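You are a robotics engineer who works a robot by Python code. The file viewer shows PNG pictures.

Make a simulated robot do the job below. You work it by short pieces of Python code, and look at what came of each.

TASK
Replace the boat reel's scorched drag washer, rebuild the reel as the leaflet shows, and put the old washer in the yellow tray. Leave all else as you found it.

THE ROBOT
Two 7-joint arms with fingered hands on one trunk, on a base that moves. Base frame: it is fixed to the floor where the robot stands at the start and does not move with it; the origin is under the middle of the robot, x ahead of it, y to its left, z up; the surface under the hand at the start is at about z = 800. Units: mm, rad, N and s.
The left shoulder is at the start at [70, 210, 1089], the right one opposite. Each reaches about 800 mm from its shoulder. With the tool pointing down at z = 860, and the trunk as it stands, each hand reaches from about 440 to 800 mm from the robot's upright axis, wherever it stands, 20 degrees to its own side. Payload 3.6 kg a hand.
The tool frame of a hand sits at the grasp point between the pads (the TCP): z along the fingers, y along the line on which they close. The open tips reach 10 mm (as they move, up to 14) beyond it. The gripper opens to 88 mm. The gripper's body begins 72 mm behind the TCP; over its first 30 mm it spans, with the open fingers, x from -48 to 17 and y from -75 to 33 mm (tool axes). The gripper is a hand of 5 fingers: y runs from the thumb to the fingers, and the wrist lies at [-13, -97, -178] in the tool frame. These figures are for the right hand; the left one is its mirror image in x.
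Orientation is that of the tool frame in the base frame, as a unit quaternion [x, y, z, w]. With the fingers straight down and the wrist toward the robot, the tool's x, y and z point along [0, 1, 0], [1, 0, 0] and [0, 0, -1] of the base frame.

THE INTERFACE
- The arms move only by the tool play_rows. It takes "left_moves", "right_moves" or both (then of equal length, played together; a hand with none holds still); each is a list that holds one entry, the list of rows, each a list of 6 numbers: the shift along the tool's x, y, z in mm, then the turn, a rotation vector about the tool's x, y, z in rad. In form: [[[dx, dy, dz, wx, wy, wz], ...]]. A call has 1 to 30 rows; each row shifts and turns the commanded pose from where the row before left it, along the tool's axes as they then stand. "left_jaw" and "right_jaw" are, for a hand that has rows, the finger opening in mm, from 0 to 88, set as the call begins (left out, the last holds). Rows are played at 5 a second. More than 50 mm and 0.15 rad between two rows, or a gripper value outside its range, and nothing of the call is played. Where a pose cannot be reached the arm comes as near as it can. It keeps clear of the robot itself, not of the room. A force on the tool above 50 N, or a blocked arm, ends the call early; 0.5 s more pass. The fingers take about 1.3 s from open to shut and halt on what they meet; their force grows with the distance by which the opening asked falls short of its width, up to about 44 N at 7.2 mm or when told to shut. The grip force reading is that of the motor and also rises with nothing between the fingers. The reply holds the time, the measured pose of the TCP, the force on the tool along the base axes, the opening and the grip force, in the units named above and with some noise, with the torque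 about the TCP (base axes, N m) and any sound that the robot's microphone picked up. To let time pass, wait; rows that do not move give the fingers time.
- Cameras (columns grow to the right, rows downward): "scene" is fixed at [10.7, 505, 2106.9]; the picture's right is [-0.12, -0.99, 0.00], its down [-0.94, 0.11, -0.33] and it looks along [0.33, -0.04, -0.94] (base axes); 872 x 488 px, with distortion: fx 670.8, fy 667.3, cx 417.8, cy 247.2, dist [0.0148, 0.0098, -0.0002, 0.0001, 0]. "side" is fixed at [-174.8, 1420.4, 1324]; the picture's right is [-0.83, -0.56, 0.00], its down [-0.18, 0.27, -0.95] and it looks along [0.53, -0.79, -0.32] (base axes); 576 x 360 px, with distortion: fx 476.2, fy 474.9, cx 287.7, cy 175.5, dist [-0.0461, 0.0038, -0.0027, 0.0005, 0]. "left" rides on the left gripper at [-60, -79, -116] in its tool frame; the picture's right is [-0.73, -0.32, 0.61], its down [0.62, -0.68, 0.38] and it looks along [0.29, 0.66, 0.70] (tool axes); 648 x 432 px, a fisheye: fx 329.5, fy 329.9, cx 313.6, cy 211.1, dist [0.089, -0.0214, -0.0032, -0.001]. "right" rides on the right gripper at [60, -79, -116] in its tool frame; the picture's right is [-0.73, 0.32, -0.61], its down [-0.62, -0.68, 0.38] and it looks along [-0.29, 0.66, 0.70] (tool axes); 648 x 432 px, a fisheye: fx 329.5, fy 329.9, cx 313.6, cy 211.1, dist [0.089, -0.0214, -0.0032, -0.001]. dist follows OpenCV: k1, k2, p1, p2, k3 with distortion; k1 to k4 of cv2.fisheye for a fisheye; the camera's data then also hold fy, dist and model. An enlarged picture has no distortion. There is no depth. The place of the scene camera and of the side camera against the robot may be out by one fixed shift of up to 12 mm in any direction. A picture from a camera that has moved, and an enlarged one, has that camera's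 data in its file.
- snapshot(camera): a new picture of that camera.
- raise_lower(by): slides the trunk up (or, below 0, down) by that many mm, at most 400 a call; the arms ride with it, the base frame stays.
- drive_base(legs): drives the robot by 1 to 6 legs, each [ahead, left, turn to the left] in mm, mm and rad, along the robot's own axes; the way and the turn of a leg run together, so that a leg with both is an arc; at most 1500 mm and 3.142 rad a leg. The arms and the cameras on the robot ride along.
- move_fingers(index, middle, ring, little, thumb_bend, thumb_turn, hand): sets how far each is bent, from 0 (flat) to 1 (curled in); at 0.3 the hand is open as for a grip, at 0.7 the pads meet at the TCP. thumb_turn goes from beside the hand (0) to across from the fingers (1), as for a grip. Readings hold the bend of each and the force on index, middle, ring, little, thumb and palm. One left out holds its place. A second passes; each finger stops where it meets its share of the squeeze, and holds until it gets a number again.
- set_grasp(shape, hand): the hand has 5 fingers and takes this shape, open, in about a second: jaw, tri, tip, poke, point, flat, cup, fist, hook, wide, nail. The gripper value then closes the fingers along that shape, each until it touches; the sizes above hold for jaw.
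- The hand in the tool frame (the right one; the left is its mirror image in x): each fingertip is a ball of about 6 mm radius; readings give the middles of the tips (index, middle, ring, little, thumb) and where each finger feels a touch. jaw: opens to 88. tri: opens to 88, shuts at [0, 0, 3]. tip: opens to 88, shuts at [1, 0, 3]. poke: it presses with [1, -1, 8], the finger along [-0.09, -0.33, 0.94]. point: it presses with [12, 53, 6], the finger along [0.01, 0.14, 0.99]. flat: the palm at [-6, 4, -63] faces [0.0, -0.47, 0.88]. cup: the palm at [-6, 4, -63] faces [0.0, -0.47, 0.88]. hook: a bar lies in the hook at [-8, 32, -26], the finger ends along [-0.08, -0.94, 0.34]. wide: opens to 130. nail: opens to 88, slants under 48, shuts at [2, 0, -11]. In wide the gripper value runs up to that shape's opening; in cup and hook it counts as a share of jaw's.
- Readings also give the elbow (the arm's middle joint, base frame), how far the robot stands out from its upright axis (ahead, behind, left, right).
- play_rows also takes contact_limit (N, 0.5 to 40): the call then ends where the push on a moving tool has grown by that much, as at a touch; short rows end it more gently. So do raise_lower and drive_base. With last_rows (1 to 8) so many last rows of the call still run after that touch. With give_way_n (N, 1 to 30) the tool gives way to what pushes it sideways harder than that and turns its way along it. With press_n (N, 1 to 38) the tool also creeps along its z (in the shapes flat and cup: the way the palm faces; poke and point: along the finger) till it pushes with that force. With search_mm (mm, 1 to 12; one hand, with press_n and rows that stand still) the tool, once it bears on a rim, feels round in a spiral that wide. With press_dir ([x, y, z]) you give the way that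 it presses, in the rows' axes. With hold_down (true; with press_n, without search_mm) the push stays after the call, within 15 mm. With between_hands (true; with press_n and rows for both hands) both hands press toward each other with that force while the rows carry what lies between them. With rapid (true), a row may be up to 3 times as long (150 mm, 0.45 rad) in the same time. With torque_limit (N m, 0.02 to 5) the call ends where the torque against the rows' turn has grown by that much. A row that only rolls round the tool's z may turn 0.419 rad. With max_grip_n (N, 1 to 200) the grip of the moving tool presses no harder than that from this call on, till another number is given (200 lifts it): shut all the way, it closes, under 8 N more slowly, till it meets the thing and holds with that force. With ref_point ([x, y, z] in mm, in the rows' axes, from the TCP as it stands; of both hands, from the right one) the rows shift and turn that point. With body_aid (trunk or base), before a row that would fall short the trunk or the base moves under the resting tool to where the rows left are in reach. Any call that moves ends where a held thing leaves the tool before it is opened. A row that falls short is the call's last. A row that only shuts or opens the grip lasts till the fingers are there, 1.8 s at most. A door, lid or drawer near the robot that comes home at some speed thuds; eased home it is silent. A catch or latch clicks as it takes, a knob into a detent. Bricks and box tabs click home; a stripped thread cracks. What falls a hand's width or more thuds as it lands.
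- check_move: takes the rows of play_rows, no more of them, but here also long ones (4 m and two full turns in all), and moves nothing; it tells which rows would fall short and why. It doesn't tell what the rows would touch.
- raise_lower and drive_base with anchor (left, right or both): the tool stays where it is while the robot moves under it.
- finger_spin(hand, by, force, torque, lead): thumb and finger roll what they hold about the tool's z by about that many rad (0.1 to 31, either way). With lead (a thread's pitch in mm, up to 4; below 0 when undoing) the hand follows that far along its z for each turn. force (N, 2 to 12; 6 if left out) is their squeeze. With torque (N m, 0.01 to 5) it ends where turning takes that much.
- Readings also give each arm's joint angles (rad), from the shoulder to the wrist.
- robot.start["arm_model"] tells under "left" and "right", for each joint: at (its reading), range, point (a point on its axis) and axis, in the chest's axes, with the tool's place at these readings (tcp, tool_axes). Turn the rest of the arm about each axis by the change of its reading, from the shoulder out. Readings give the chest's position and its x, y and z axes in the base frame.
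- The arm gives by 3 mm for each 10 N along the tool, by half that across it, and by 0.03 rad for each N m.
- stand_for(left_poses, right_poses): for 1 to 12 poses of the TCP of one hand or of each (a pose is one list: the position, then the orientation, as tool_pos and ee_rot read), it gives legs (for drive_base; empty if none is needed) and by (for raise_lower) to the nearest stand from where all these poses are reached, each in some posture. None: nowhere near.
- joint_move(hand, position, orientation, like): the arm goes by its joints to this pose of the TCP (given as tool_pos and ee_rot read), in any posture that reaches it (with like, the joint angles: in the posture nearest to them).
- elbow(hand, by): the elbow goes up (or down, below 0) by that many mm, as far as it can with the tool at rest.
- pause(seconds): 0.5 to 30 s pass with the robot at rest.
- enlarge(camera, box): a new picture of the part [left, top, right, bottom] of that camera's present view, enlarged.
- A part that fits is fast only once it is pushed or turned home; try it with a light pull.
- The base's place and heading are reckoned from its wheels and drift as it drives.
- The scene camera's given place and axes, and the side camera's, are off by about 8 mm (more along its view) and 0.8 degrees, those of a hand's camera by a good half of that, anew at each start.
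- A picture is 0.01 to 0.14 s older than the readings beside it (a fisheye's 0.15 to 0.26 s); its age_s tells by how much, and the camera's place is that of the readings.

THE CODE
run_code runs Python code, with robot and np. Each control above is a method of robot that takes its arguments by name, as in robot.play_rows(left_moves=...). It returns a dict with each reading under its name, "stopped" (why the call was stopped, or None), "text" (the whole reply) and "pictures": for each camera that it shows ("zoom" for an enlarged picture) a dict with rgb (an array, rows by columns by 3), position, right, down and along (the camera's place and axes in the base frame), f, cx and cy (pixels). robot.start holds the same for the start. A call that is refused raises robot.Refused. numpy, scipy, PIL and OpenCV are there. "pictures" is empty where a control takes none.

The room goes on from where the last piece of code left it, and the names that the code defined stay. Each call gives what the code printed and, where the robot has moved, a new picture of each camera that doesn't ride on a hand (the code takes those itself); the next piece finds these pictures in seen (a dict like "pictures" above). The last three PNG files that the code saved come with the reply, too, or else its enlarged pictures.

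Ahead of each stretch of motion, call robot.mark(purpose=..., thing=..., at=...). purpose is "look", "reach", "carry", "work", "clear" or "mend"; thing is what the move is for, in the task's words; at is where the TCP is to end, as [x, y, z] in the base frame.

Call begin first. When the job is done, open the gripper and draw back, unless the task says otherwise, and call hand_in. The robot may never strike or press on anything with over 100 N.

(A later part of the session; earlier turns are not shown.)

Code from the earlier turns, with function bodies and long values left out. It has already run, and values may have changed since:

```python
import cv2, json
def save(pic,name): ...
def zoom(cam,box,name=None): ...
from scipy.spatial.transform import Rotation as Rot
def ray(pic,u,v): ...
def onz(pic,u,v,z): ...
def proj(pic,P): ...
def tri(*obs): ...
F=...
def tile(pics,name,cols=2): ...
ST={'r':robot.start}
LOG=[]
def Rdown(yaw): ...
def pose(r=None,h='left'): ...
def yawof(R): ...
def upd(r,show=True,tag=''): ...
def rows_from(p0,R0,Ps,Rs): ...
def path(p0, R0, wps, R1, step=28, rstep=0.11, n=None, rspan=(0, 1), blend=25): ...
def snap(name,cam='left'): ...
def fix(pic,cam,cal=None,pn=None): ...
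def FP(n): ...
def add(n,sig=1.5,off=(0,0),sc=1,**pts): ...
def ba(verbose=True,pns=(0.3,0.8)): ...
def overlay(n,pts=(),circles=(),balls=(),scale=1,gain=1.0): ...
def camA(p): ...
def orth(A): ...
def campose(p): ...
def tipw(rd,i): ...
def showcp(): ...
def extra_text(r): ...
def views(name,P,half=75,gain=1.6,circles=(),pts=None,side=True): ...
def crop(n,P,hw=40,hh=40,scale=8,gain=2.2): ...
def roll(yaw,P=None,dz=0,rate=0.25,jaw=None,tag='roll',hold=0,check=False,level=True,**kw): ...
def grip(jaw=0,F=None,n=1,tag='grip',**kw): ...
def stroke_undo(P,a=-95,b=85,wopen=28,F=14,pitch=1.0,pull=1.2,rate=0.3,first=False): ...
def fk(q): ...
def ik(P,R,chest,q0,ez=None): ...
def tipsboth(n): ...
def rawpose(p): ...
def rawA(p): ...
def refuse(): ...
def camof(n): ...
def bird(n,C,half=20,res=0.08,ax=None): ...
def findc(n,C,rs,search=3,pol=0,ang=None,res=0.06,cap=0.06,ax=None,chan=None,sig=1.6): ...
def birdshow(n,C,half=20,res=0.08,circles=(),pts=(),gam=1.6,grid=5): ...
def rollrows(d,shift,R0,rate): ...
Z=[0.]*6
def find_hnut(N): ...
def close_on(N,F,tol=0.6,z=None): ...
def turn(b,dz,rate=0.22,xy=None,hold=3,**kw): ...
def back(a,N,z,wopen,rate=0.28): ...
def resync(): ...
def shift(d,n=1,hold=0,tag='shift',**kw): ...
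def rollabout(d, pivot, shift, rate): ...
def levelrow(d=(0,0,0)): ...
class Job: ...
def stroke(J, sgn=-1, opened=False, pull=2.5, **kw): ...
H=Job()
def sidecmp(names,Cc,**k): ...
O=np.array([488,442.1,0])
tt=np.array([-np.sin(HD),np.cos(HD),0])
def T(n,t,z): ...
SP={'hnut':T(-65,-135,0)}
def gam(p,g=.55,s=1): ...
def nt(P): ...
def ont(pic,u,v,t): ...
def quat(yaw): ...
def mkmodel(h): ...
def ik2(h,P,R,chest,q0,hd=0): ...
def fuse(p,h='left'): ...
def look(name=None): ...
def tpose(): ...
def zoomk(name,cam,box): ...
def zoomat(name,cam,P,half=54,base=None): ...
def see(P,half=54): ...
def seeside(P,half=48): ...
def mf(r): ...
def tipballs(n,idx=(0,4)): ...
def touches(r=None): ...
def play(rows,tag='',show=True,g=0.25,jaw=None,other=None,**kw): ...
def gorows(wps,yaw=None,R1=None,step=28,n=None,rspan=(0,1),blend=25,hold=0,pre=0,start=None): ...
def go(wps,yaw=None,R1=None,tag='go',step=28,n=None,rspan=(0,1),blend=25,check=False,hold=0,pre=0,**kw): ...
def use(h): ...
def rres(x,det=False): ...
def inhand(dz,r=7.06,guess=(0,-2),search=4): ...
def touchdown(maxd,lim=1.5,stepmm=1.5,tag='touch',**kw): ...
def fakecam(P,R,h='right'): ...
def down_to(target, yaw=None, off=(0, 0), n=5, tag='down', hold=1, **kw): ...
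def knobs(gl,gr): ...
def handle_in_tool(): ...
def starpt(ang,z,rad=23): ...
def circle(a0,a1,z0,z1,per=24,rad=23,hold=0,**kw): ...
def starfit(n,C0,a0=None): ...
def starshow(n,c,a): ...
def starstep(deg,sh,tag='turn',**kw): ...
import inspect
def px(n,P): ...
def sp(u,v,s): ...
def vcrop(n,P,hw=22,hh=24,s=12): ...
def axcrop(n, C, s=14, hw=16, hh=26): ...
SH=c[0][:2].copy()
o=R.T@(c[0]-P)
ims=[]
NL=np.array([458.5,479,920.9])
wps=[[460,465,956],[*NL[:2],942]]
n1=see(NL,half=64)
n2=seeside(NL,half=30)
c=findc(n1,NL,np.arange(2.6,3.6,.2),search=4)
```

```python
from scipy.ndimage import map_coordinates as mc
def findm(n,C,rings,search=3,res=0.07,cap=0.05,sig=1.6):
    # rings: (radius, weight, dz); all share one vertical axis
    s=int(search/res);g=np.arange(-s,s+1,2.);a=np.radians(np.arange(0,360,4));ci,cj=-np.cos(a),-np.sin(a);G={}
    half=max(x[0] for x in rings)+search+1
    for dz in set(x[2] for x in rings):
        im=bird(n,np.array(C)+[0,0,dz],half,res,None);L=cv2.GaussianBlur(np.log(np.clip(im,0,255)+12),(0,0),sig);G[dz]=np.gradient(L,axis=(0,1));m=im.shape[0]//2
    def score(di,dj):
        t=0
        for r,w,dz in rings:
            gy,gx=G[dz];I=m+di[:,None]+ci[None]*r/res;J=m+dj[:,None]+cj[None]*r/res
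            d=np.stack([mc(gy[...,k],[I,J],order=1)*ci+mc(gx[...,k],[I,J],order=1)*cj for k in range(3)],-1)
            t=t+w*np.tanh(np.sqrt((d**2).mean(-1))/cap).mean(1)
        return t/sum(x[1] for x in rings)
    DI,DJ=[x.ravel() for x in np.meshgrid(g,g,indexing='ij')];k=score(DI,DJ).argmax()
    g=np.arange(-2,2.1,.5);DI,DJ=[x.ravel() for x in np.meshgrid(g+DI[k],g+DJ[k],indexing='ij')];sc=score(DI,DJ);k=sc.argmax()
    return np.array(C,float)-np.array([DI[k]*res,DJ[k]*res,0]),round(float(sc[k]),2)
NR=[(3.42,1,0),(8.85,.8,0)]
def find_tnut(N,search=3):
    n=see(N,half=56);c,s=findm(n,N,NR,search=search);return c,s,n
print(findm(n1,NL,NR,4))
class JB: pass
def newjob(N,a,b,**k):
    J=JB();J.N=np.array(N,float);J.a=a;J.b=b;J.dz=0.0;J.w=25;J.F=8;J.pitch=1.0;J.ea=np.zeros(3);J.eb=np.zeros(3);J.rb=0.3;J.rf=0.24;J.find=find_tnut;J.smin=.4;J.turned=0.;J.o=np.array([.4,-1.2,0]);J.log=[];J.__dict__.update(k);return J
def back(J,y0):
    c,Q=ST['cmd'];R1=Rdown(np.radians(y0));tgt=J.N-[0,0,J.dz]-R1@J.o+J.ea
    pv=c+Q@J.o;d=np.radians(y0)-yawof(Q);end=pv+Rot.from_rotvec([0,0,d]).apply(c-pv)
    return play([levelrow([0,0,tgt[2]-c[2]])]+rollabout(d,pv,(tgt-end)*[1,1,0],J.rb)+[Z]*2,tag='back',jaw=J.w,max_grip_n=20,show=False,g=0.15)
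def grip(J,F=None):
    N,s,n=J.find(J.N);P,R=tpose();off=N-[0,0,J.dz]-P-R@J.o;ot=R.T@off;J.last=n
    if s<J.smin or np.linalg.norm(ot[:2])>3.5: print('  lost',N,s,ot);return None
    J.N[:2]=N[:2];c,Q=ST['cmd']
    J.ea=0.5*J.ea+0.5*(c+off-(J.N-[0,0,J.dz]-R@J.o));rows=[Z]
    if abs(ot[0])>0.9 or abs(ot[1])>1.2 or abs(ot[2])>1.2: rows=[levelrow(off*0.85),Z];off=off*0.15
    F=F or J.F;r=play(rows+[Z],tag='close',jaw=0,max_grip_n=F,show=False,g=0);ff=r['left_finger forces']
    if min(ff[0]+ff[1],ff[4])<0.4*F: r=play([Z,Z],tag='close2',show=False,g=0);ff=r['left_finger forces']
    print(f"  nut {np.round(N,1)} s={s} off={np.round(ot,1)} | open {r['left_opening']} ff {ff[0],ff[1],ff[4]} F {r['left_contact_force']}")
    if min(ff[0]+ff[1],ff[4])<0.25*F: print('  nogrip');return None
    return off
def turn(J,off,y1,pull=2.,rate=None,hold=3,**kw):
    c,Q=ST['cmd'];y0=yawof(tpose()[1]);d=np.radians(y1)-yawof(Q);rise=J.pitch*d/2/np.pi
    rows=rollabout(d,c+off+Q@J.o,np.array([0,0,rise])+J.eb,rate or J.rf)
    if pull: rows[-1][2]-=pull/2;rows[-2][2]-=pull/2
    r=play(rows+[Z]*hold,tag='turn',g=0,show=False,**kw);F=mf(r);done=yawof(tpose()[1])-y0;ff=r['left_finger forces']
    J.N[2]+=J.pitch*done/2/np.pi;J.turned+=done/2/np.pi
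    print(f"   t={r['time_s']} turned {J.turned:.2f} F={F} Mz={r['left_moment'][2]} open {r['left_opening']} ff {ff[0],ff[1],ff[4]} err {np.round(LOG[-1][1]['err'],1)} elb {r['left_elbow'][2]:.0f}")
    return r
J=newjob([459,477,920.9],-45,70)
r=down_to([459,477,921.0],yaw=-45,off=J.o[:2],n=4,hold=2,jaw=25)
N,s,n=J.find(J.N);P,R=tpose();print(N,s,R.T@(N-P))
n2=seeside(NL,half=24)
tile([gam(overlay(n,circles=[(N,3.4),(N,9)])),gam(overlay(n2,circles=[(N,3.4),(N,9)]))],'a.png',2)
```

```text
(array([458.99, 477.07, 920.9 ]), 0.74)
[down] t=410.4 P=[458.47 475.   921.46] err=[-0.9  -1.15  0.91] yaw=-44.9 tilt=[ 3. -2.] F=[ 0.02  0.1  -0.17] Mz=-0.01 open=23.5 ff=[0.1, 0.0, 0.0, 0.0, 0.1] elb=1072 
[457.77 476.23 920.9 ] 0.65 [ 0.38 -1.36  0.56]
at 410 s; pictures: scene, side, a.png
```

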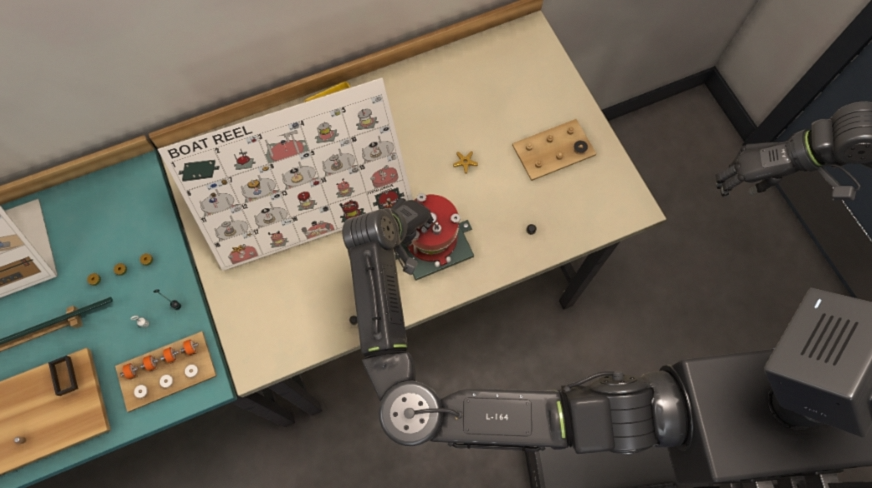

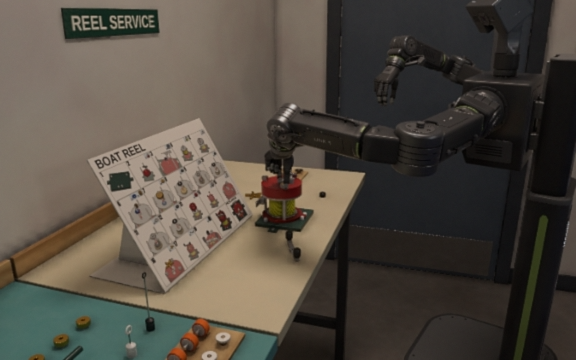

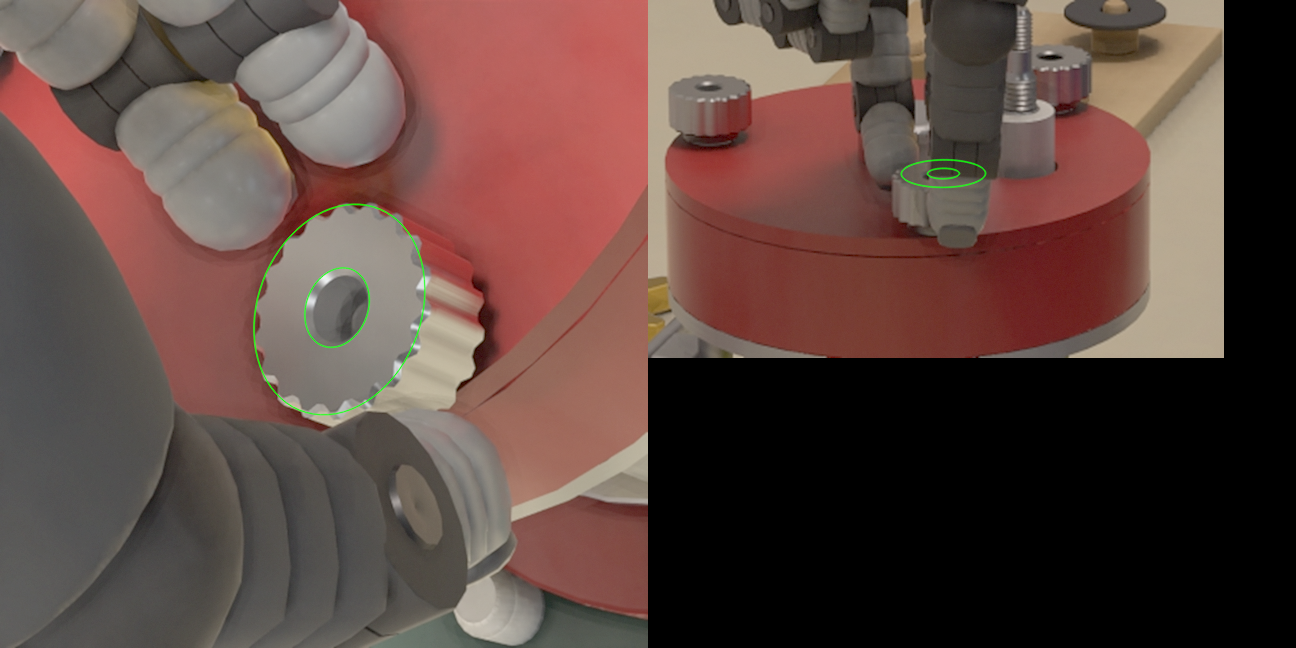

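```python
robot.mark(purpose='work',thing='left thumb nut',at=[458.5,477.,921.])
off=grip(J,F=13)
if off is not None:
    print(touches(),ST['r']['left_fingertips'])
    n0=see(J.N,half=56)
    r=turn(J,off,10,pull=0,rate=0.14,hold=2,torque_limit=0.3)
    n1=see(J.N,half=56);n2=seeside(NL,half=30)
    print(touches(),r['left_fingertips'])
    tile([gam(FP(n0)['rgb']),gam(FP(n1)['rgb']),gam(FP(n2)['rgb'])],'a.png',3)
```

```text
nut [457.8 476.2 920.9] s=0.65 off=[-0.  -0.2  0.6] | open 9.6 ff (5.9, 5.3, 11.3) F [-2.8, -0.3, -0.4]
[[-4.8, 6.2, 3.5], [6.0, 6.7, 3.4], None, None, [0.1, -9.5, 1.5]] [[-7.0, 7.7, 3.5], [7.7, 10.8, 3.0], [21.0, -6.3, -49.8], [30.0, -6.5, -55.4], [-1.7, -12.8, 2.2]]
   t=414.0 turned 0.15 F=[ 0.17 -2.73 -0.45] Mz=-0.04 open 9.6 ff (7.3, 6.9, 11.3) err [-0.9 -1.8  0.3] elb 1246
[[-3.8, 5.9, 3.9], [5.8, 8.2, 2.7], None, None, [0.5, -8.7, 1.5]] [[-6.7, 8.1, 3.8], [7.7, 10.8, 3.0], [21.1, -4.2, -54.8], [31.3, -5.7, -59.5], [0.5, -11.7, 1.9]]
at 414 s; pictures: scene, side, a.png
```

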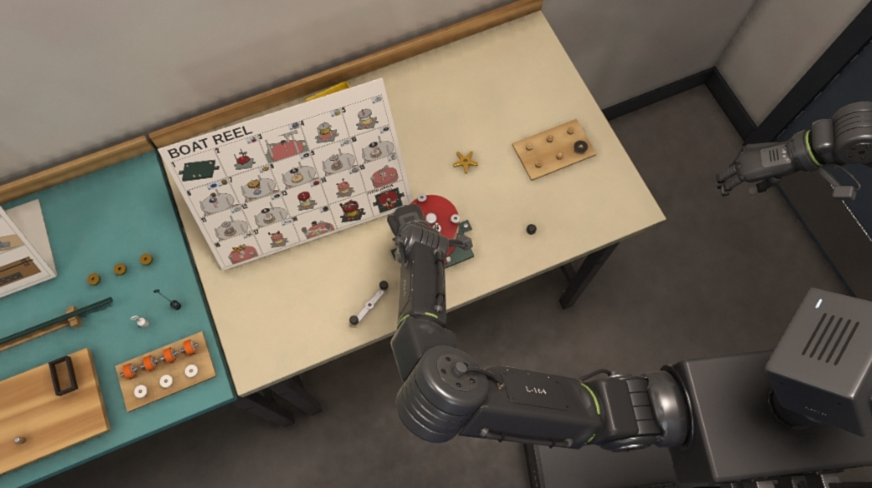

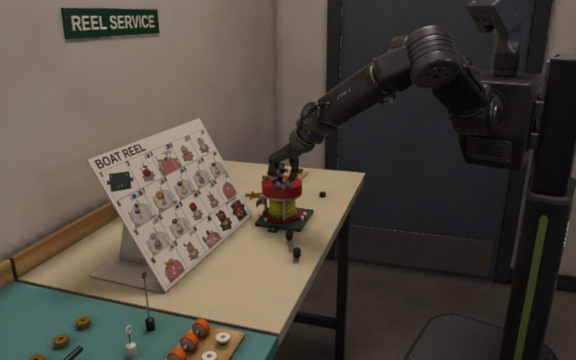

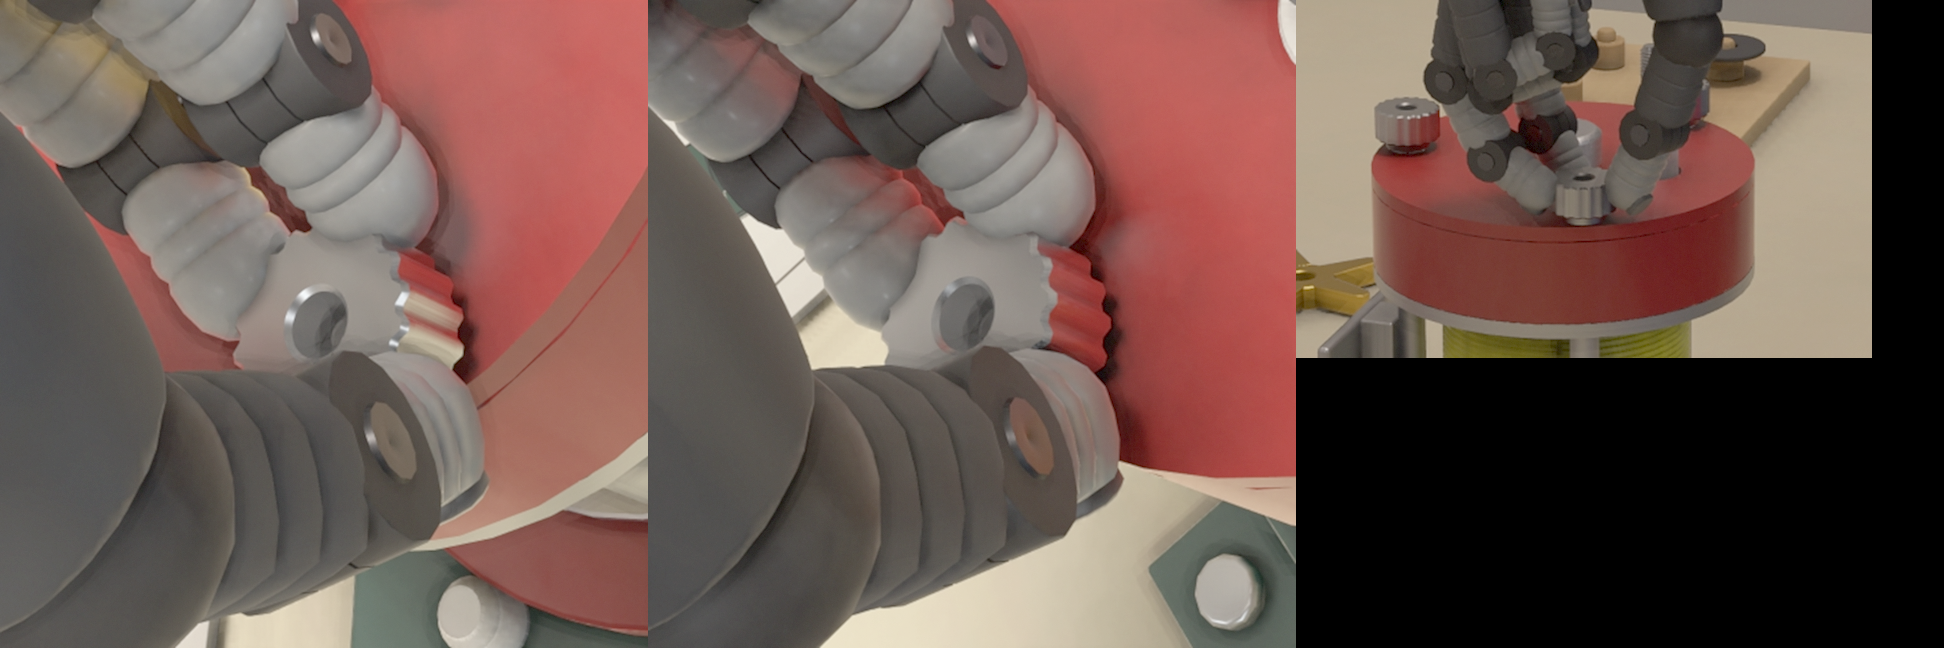

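```python
J.eb=np.array([0,-0.7,0.])
r=turn(J,np.zeros(3),70,pull=0,hold=2)
J.eb=np.zeros(3)
def cycle(J,pull=2.,F=None,sgn=-1,**kw):
    y0,y1=(J.a,J.b) if sgn<0 else (J.b,J.a)
    r=back(J,y0)
    if r['stopped']: return 'stop'
    off=grip(J,F)
    if off is None: return 'lost'
    r=turn(J,off,y1,pull=pull,hold=3 if pull else 2,**kw);F=mf(r);J.log.append((J.turned,F,LOG[-1][1]['err']))
    if r['stopped']: return 'stop'
    if np.linalg.norm(F[:2])>4.5: return 'side'
    if pull and F[2]>-0.9: return 'free?'
    return 'ok'
for i in range(2):
    s=cycle(J,pull=0 if i==0 else 2);print(s)
    if s!='ok': break
n1=see(J.N,half=56);n2=seeside(NL,half=30)
tile([gam(overlay(J.last,circles=[(J.N,3.4)])),gam(FP(n1)['rgb']),gam(FP(n2)['rgb'])],'a.png',3)
```

```text
t=415.7 turned 0.32 F=[ 2.2  -0.47 -0.38] Mz=-0.02 open 9.7 ff (8.3, 8.4, 10.3) err [-0.6 -1.1  0.2] elb 1268
  nut [456.8 477.8 921.2] s=0.64 off=[-0.3 -2.2  0.5] | open 9.3 ff (2.2, 3.5, 5.3) F [0.8, -1.1, -0.4]
   t=423.4 turned 0.64 F=[-0.21 -0.86  0.05] Mz=0.0 open 9.9 ff (3.2, 3.0, 6.6) err [-1.5 -0.7  1. ] elb 1270
ok
  nut [457.6 476.8 921.5] s=0.69 off=[-0.9  0.9  0.2] | open 8.6 ff (3.7, 3.8, 8.2) F [-0.9, 2.5, 0.0]
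   t=431.0 turned 0.96 F=[-2.19  0.23 -2.58] Mz=0.0 open 7.2 ff (6.4, 2.3, 8.1) err [-2.9  0.9 -1.3] elb 1275
ok
at 431 s; pictures: scene, side, a.png
```

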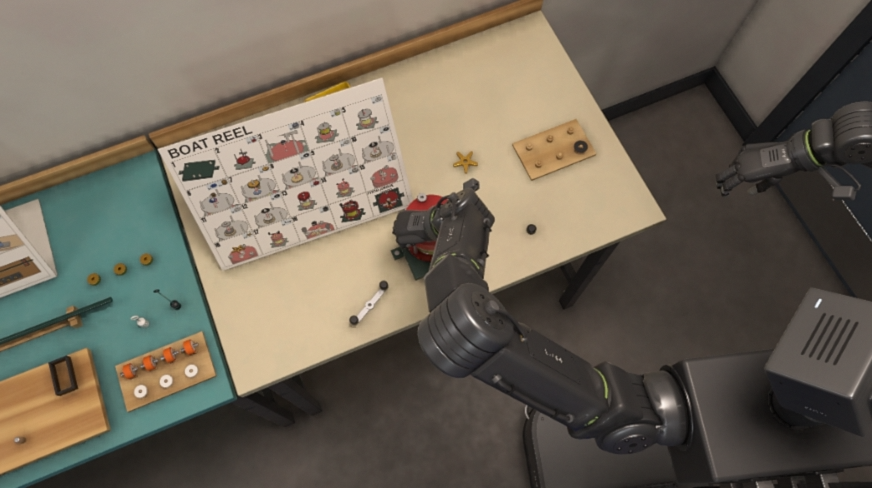

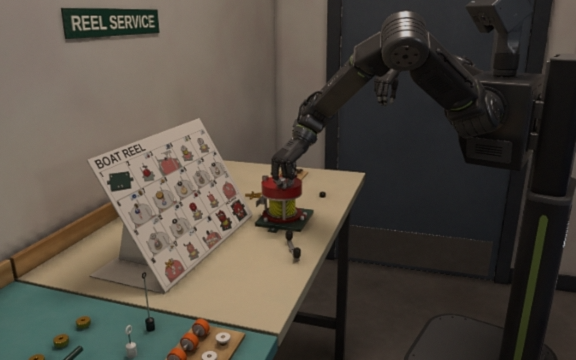

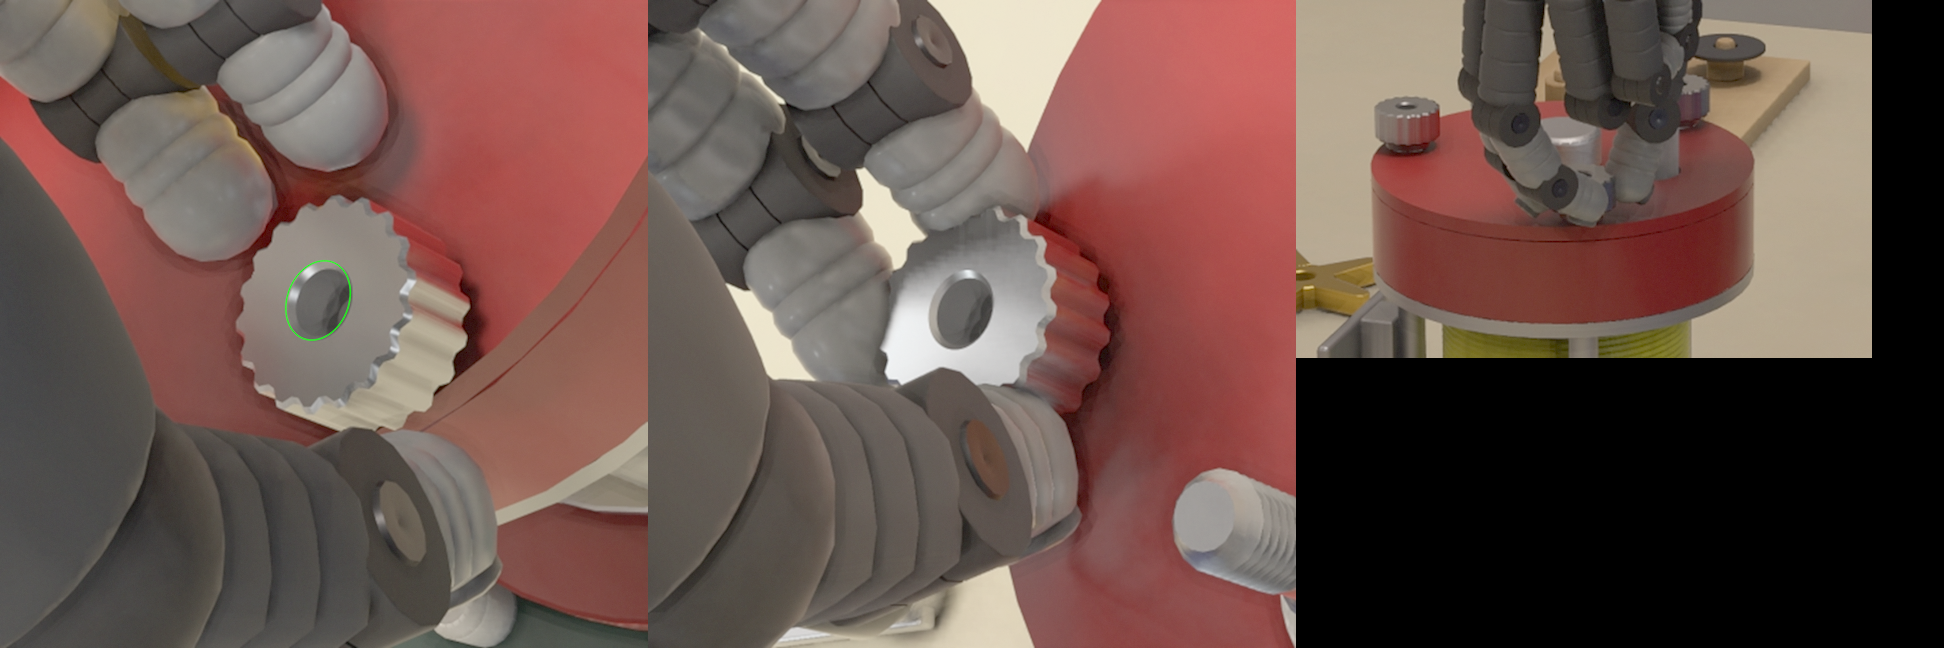

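```python
for i in range(5):
    s=cycle(J,pull=0 if J.turned<1.8 else 2)
    if s!='ok': break
print(s)
n1=see(J.N,half=56);n2=seeside(NL,half=30)
tile([gam(overlay(J.last,circles=[(J.N,3.4)])),gam(FP(n1)['rgb']),gam(FP(n2)['rgb'])],'a.png',3)
```

```text
nut [459.2 476.9 921.9] s=0.68 off=[ 1.   1.8 -1.2] | open 10.0 ff (3.1, 3.1, 7.5) F [-1.9, 0.4, -0.2]
   t=438.8 turned 1.27 F=[-1.03 -1.12 -0.05] Mz=-0.02 open 9.8 ff (4.5, 3.4, 8.6) err [-0.9 -0.2 -1.1] elb 1270
  nut [458.5 478.  922.2] s=0.66 off=[ 0.9 -0.6 -0.8] | open 11.3 ff (3.3, 3.2, 8.1) F [-2.3, 0.4, -0.3]
   t=447.5 turned 1.59 F=[ 2.03 -2.12 -0.11] Mz=0.0 open 10.6 ff (6.0, 3.1, 7.2) err [-1.3 -1.5  0. ] elb 1269
  nut [459.3 477.7 922.5] s=0.64 off=[ 1.1 -0.2 -0.6] | open 10.6 ff (3.5, 4.0, 7.4) F [0.5, -0.4, -0.5]
   t=454.5 turned 1.91 F=[-1.14 -1.94 -0.18] Mz=-0.02 open 9.1 ff (5.9, 5.2, 9.3) err [-2.7 -1.4 -1.7] elb 1269
  nut [458.8 477.5 922.8] s=0.65 off=[ 0.5  0.7 -0. ] | open 9.5 ff (2.9, 3.4, 6.2) F [-1.9, 0.2, -0.5]
   t=462.3 turned 2.23 F=[-2.21 -1.06 -2.99] Mz=-0.01 open 8.7 ff (4.7, 2.9, 9.1) err [-1.8 -0.6 -1.9] elb 1266
  nut [458.1 476.7 923.1] s=0.63 off=[-0.3 -0.3  0. ] | open 11.5 ff (2.1, 2.9, 4.9) F [-0.8, -1.0, 0.4]
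   t=469.2 turned 2.55 F=[-0.91 -2.   -1.87] Mz=-0.04 open 9.8 ff (5.2, 2.7, 7.1) err [-2.1 -0.6 -1.9] elb 1269
ok
at 469 s; pictures: scene, side, a.png
```

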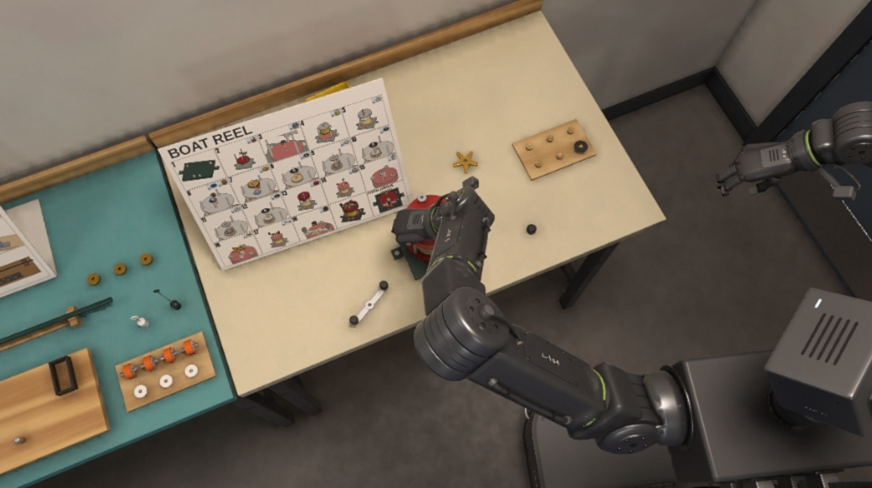

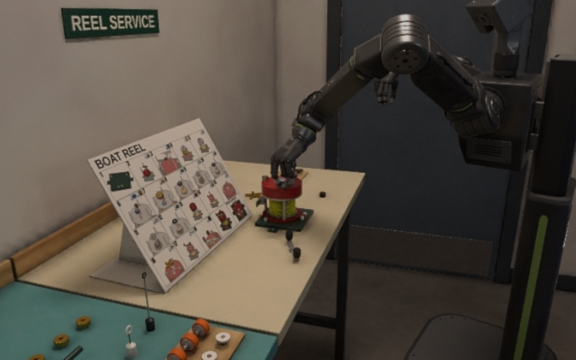

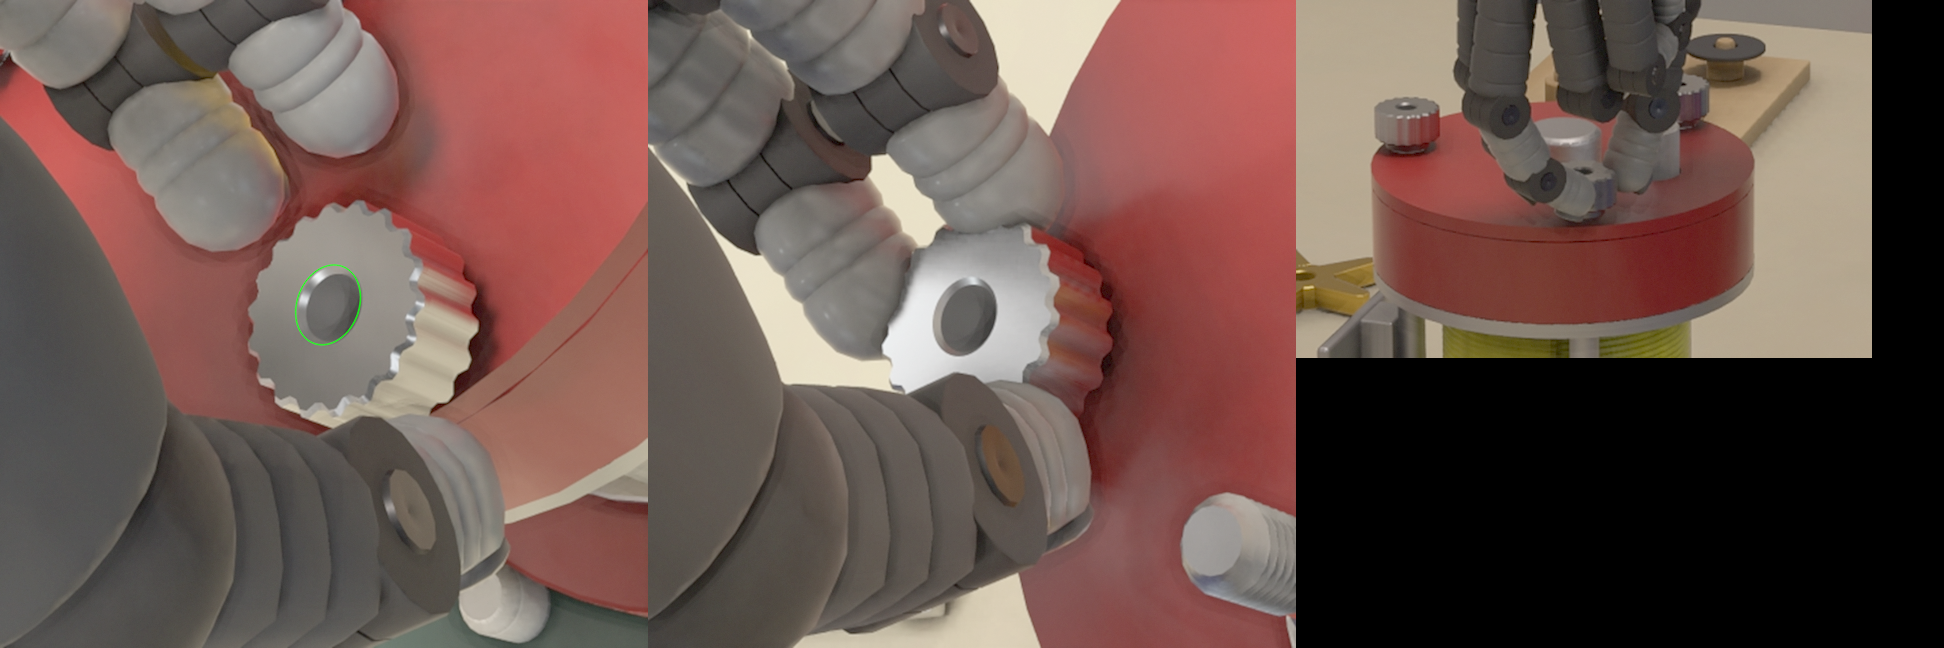

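```python
J.eb=np.array([-0.3,-0.5,0])
for i in range(6):
    s=cycle(J,pull=2.5)
    if s!='ok': break
print(s)
n1=see(J.N,half=56);n2=seeside(NL,half=22)
tile([gam(overlay(J.last,circles=[(J.N,3.4)])),gam(FP(n1)['rgb']),gam(FP(n2)['rgb'])],'a.png',3)
```

```text
nut [458.1 478.1 923.5] s=0.66 off=[ 0.2  0.3 -0.5] | open 10.3 ff (2.5, 2.9, 5.7) F [-1.9, 0.5, 0.5]
   t=475.9 turned 2.87 F=[-0.73 -1.11 -2.79] Mz=-0.04 open 10.0 ff (5.1, 3.1, 7.4) err [-1.6  0.2 -3.2] elb 1271
  nut [458.3 478.  923.8] s=0.64 off=[-0.7 -0.3 -1.1] | open 8.7 ff (3.9, 2.1, 6.1) F [-1.3, 0.5, -0.3]
   t=482.9 turned 3.19 F=[-1.4  -1.75 -3.03] Mz=-0.04 open 9.3 ff (5.9, 1.7, 8.9) err [-0.6 -0.6 -3.6] elb 1269
  nut [457.6 477.2 924.1] s=0.63 off=[-0.3 -0.2  0.1] | open 10.5 ff (3.1, 3.2, 5.2) F [-0.5, 0.7, 0.5]
   t=490.7 turned 3.51 F=[-0.13 -1.18 -0.43] Mz=0.01 open 10.9 ff (6.3, 2.9, 7.1) err [-0.8  0.6 -1.9] elb 1268
free?
at 491 s; pictures: scene, side, a.png
```

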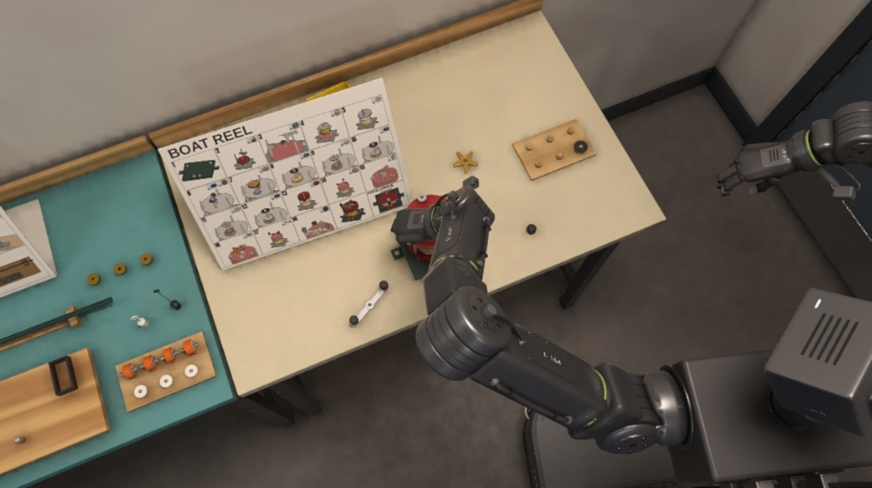

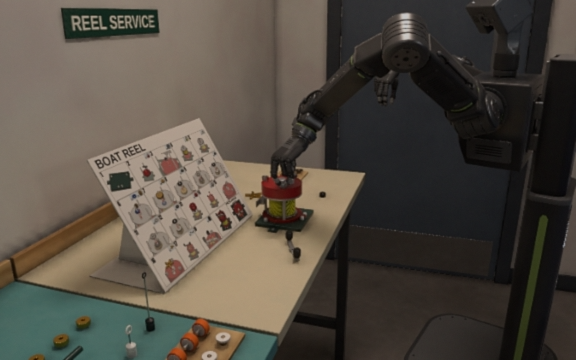

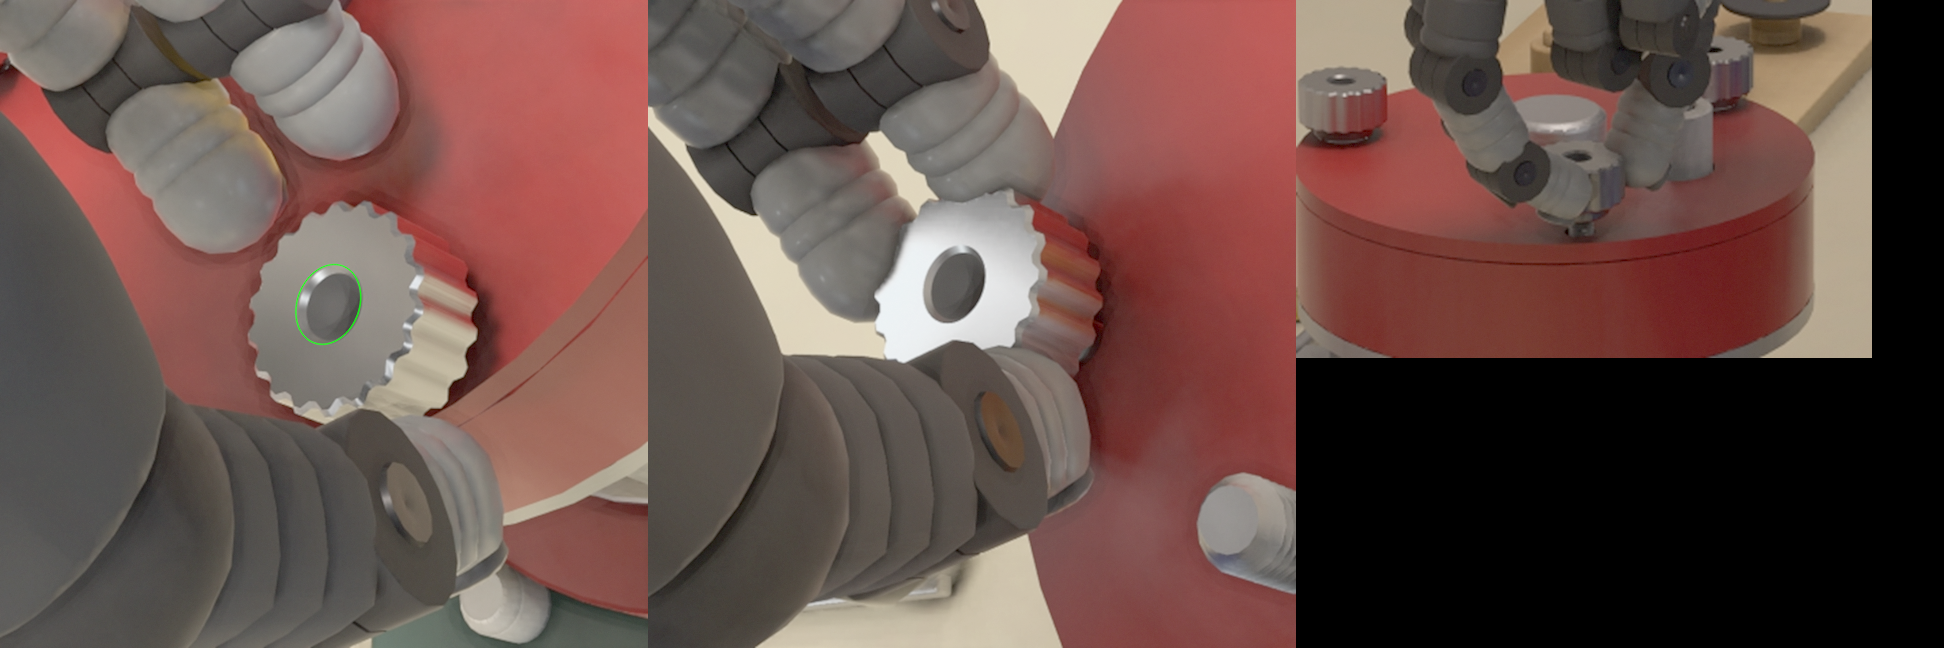

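```python
def intool(rings=NR,dz=0.5,guess=(0.3,-1),search=3.5,half=56):
    P,R=tpose();g=P+R@[guess[0],guess[1],dz];n=see(g,half=half);c,s=findm(n,g,rings,search=search);return R.T@(c-P),s,n,c
def park(name,spot,yaw,via,ztouch,w=25,step=28):
    robot.mark(purpose='carry',thing=name,at=[*map(float,spot[:2]),float(ztouch)])
    wps=list(via)+[[*spot[:2],ztouch+45],[*spot[:2],ztouch+5]]
    print(go(wps,yaw=yaw,check=True,step=step))
    r=go(wps,yaw=yaw,step=step,tag='carry',rspan=(0.1,0.9))
    if r['stopped']: return r
    r=touchdown(9,lim=1.5,stepmm=1.8)
    return r
robot.mark(purpose='carry',thing='left thumb nut',at=[*map(float,T(-60,-130,813.))])
r=shift([0,0,7],n=2,tag='lift',g=0);F=mf(r)
o,s,n,c=intool();print(o,s)
if F[2]>-1.5 and r['left_finger forces'][4]>3:
    P=tpose()[0]
    r=park('left thumb nut',T(-60,-130,0),20,[P+[-4,0,28],T(-55,-60,965)],813.5)
    o,s,n1,c=intool();print(o,s,c)
    n2=seeside(c,half=24)
    tile([gam(FP(n)['rgb']),gam(overlay(n1,circles=[(c,3.4),(c,9)])),gam(FP(n2)['rgb'])],'a.png',3)
```

```text
Traceback (most recent call last):
  File "code126", line 12, in <module>
    robot.mark(purpose='carry',thing='left thumb nut',at=[*map(float,T(-60,-130,813.))])
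                                                                     ~^^^^^^^^^^^^^^^
  File "code41", line 3, in T
    def T(n,t,z): return O+n*nn+t*tt+np.array([0,0,z])
                         ~^~~~~
numpy._core._exceptions._UFuncNoLoopError: ufunc 'add' did not contain a loop with signature matching types (dtype('float64'), dtype('<U1')) -> None
at 491 s; pictures: none, as the robot has not moved
```

```python
print(O,tt);nn=np.array([tt[1],-tt[0],0.]);print(nn,T(-60,-130,813))
robot.mark(purpose='carry',thing='left thumb nut',at=[*map(float,T(-60,-130,813.))])
r=shift([0,0,7],n=2,hold=1,tag='lift',g=0);F=mf(r)
o,s,n,c=intool();print(o,s)
if F[2]>-1.5 and r['left_finger forces'][4]>3:
    P=tpose()[0]
    r=park('left thumb nut',T(-60,-130,0),20,[P+[-4,0,28],T(-55,-60,965)],813.5)
    o,s,n1,c=intool();print(o,s,c)
    n2=seeside(c,half=24)
    tile([gam(FP(n)['rgb']),gam(overlay(n1,circles=[(c,3.4),(c,9)])),gam(FP(n2)['rgb'])],'a.png',3)
```

```text
[488.  442.1   0. ] [-0.27  0.96  0.  ]
[0.96 0.27 0.  ] [465.66 300.67 813.  ]
[lift] t=491.5 P=[457.81 479.61 932.78] err=[-0.77  0.97 -2.07] yaw=70.1 tilt=[-1.  3.] F=[ 0.1 -1.3 -1. ] Mz=-0.01 open=10.7 ff=[7.3, 3.6, 0.1, 0.0, 7.3] elb=1270 
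[-0.61  1.3   0.5 ] 0.68
every row is in reach
[carry] t=495.0 P=[465.16 301.97 814.89] err=[-0.51  1.3  -3.61] yaw=20.1 tilt=[2. 7.] F=[ 0.1 -0.8 -0.4] Mz=0.01 open=10.8 ff=[6.9, 3.6, 0.1, 0.0, 7.2] elb=1207 
[touch] t=496.3 P=[465.43 301.28 813.69] err=[-0.1   0.28  5.09] yaw=20.1 tilt=[4. 7.] F=[0.2 0.1 1. ] Mz=0.01 open=10.6 ff=[7.0, 3.5, 0.0, 0.1, 7.4] elb=1204 ["stopped in row 4 (left hand): the force on the tool changed by as much as was asked; the commanded pose now lies on the row's line, as far along as the tool got"]
[-0.42  1.79  0.51] 0.48 [467.26 301.51 813.18]
at 496 s; pictures: scene, side, a.png
```

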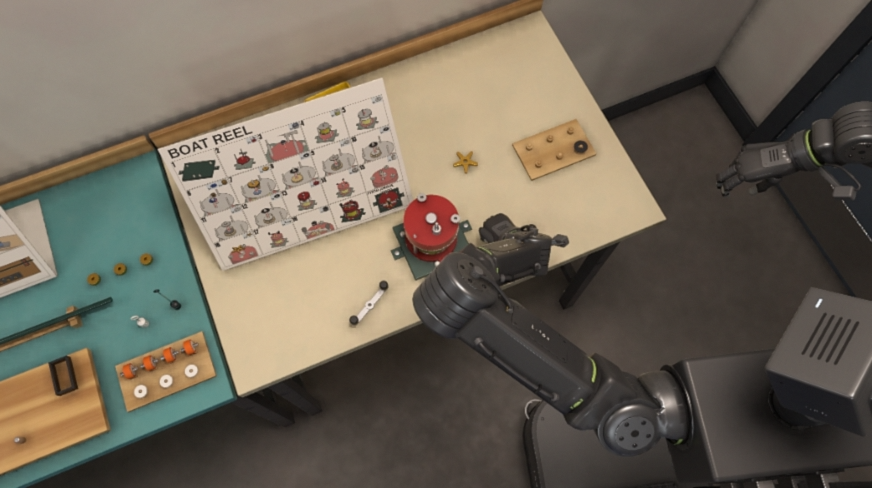

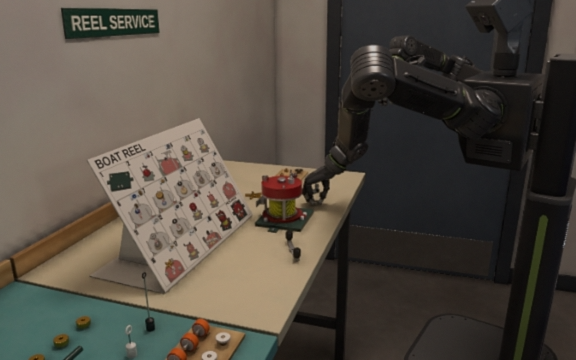

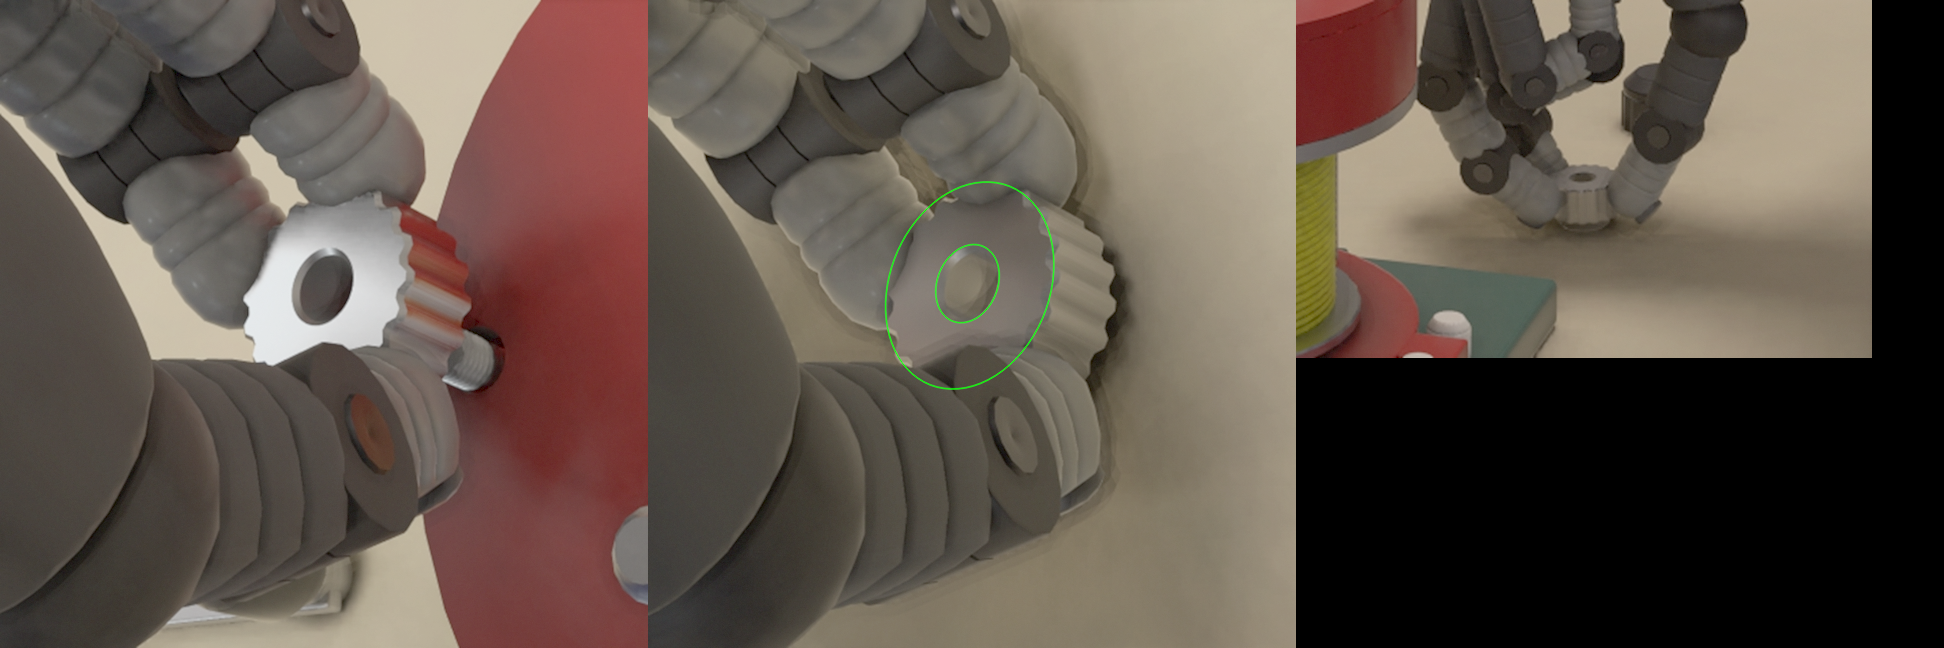

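```python
SP['nutL']=c.copy()
robot.mark(purpose='clear',thing='left thumb nut',at=[465.,305.,860.])
r=play([Z,Z],tag='open',jaw=25,max_grip_n=20,g=0)
NRt=np.array([483,397,920.9])
robot.mark(purpose='reach',thing='right thumb nut',at=[483.,397.,921.])
P=tpose()[0]
wps=[P+[0,0,45],[470,335,935],[483,385,950],[483,397,938]]
print(go(wps,yaw=-45,rspan=(0.1,.95),check=True))
r=go(wps,yaw=-45,rspan=(0.1,.95),hold=2,tag='toNutR',blend=18)
N,s,n=find_tnut(NRt,search=5);print(N,s)
n2=seeside(T(-30,-90,870),half=60)
tile([gam(overlay(n,circles=[(N,3.4),(N,9)])),gam(FP(n2)['rgb'])],'a.png',2)
```

```text
[open] t=498.2 P=[465.31 301.39 813.43] err=[-0.12  0.1  -0.26] yaw=20.1 tilt=[2. 7.] F=[0.24 0.17 0.15] Mz=-0.01 open=26.2 ff=[0.0, 0.0, 0.0, 0.0, 0.1] elb=1204 
every row is in reach
[toNutR] t=501.9 P=[484.21 396.86 937.45] err=[ 1.21 -0.14 -0.55] yaw=-45.2 tilt=[-3. -8.] F=[ 0.43 -0.15 -0.18] Mz=-0.02 open=26.2 ff=[0.1, 0.0, 0.0, 0.0, 0.0] elb=1274 
[482.82 395.63 920.9 ] 0.68
at 502 s; pictures: scene, side, a.png
```

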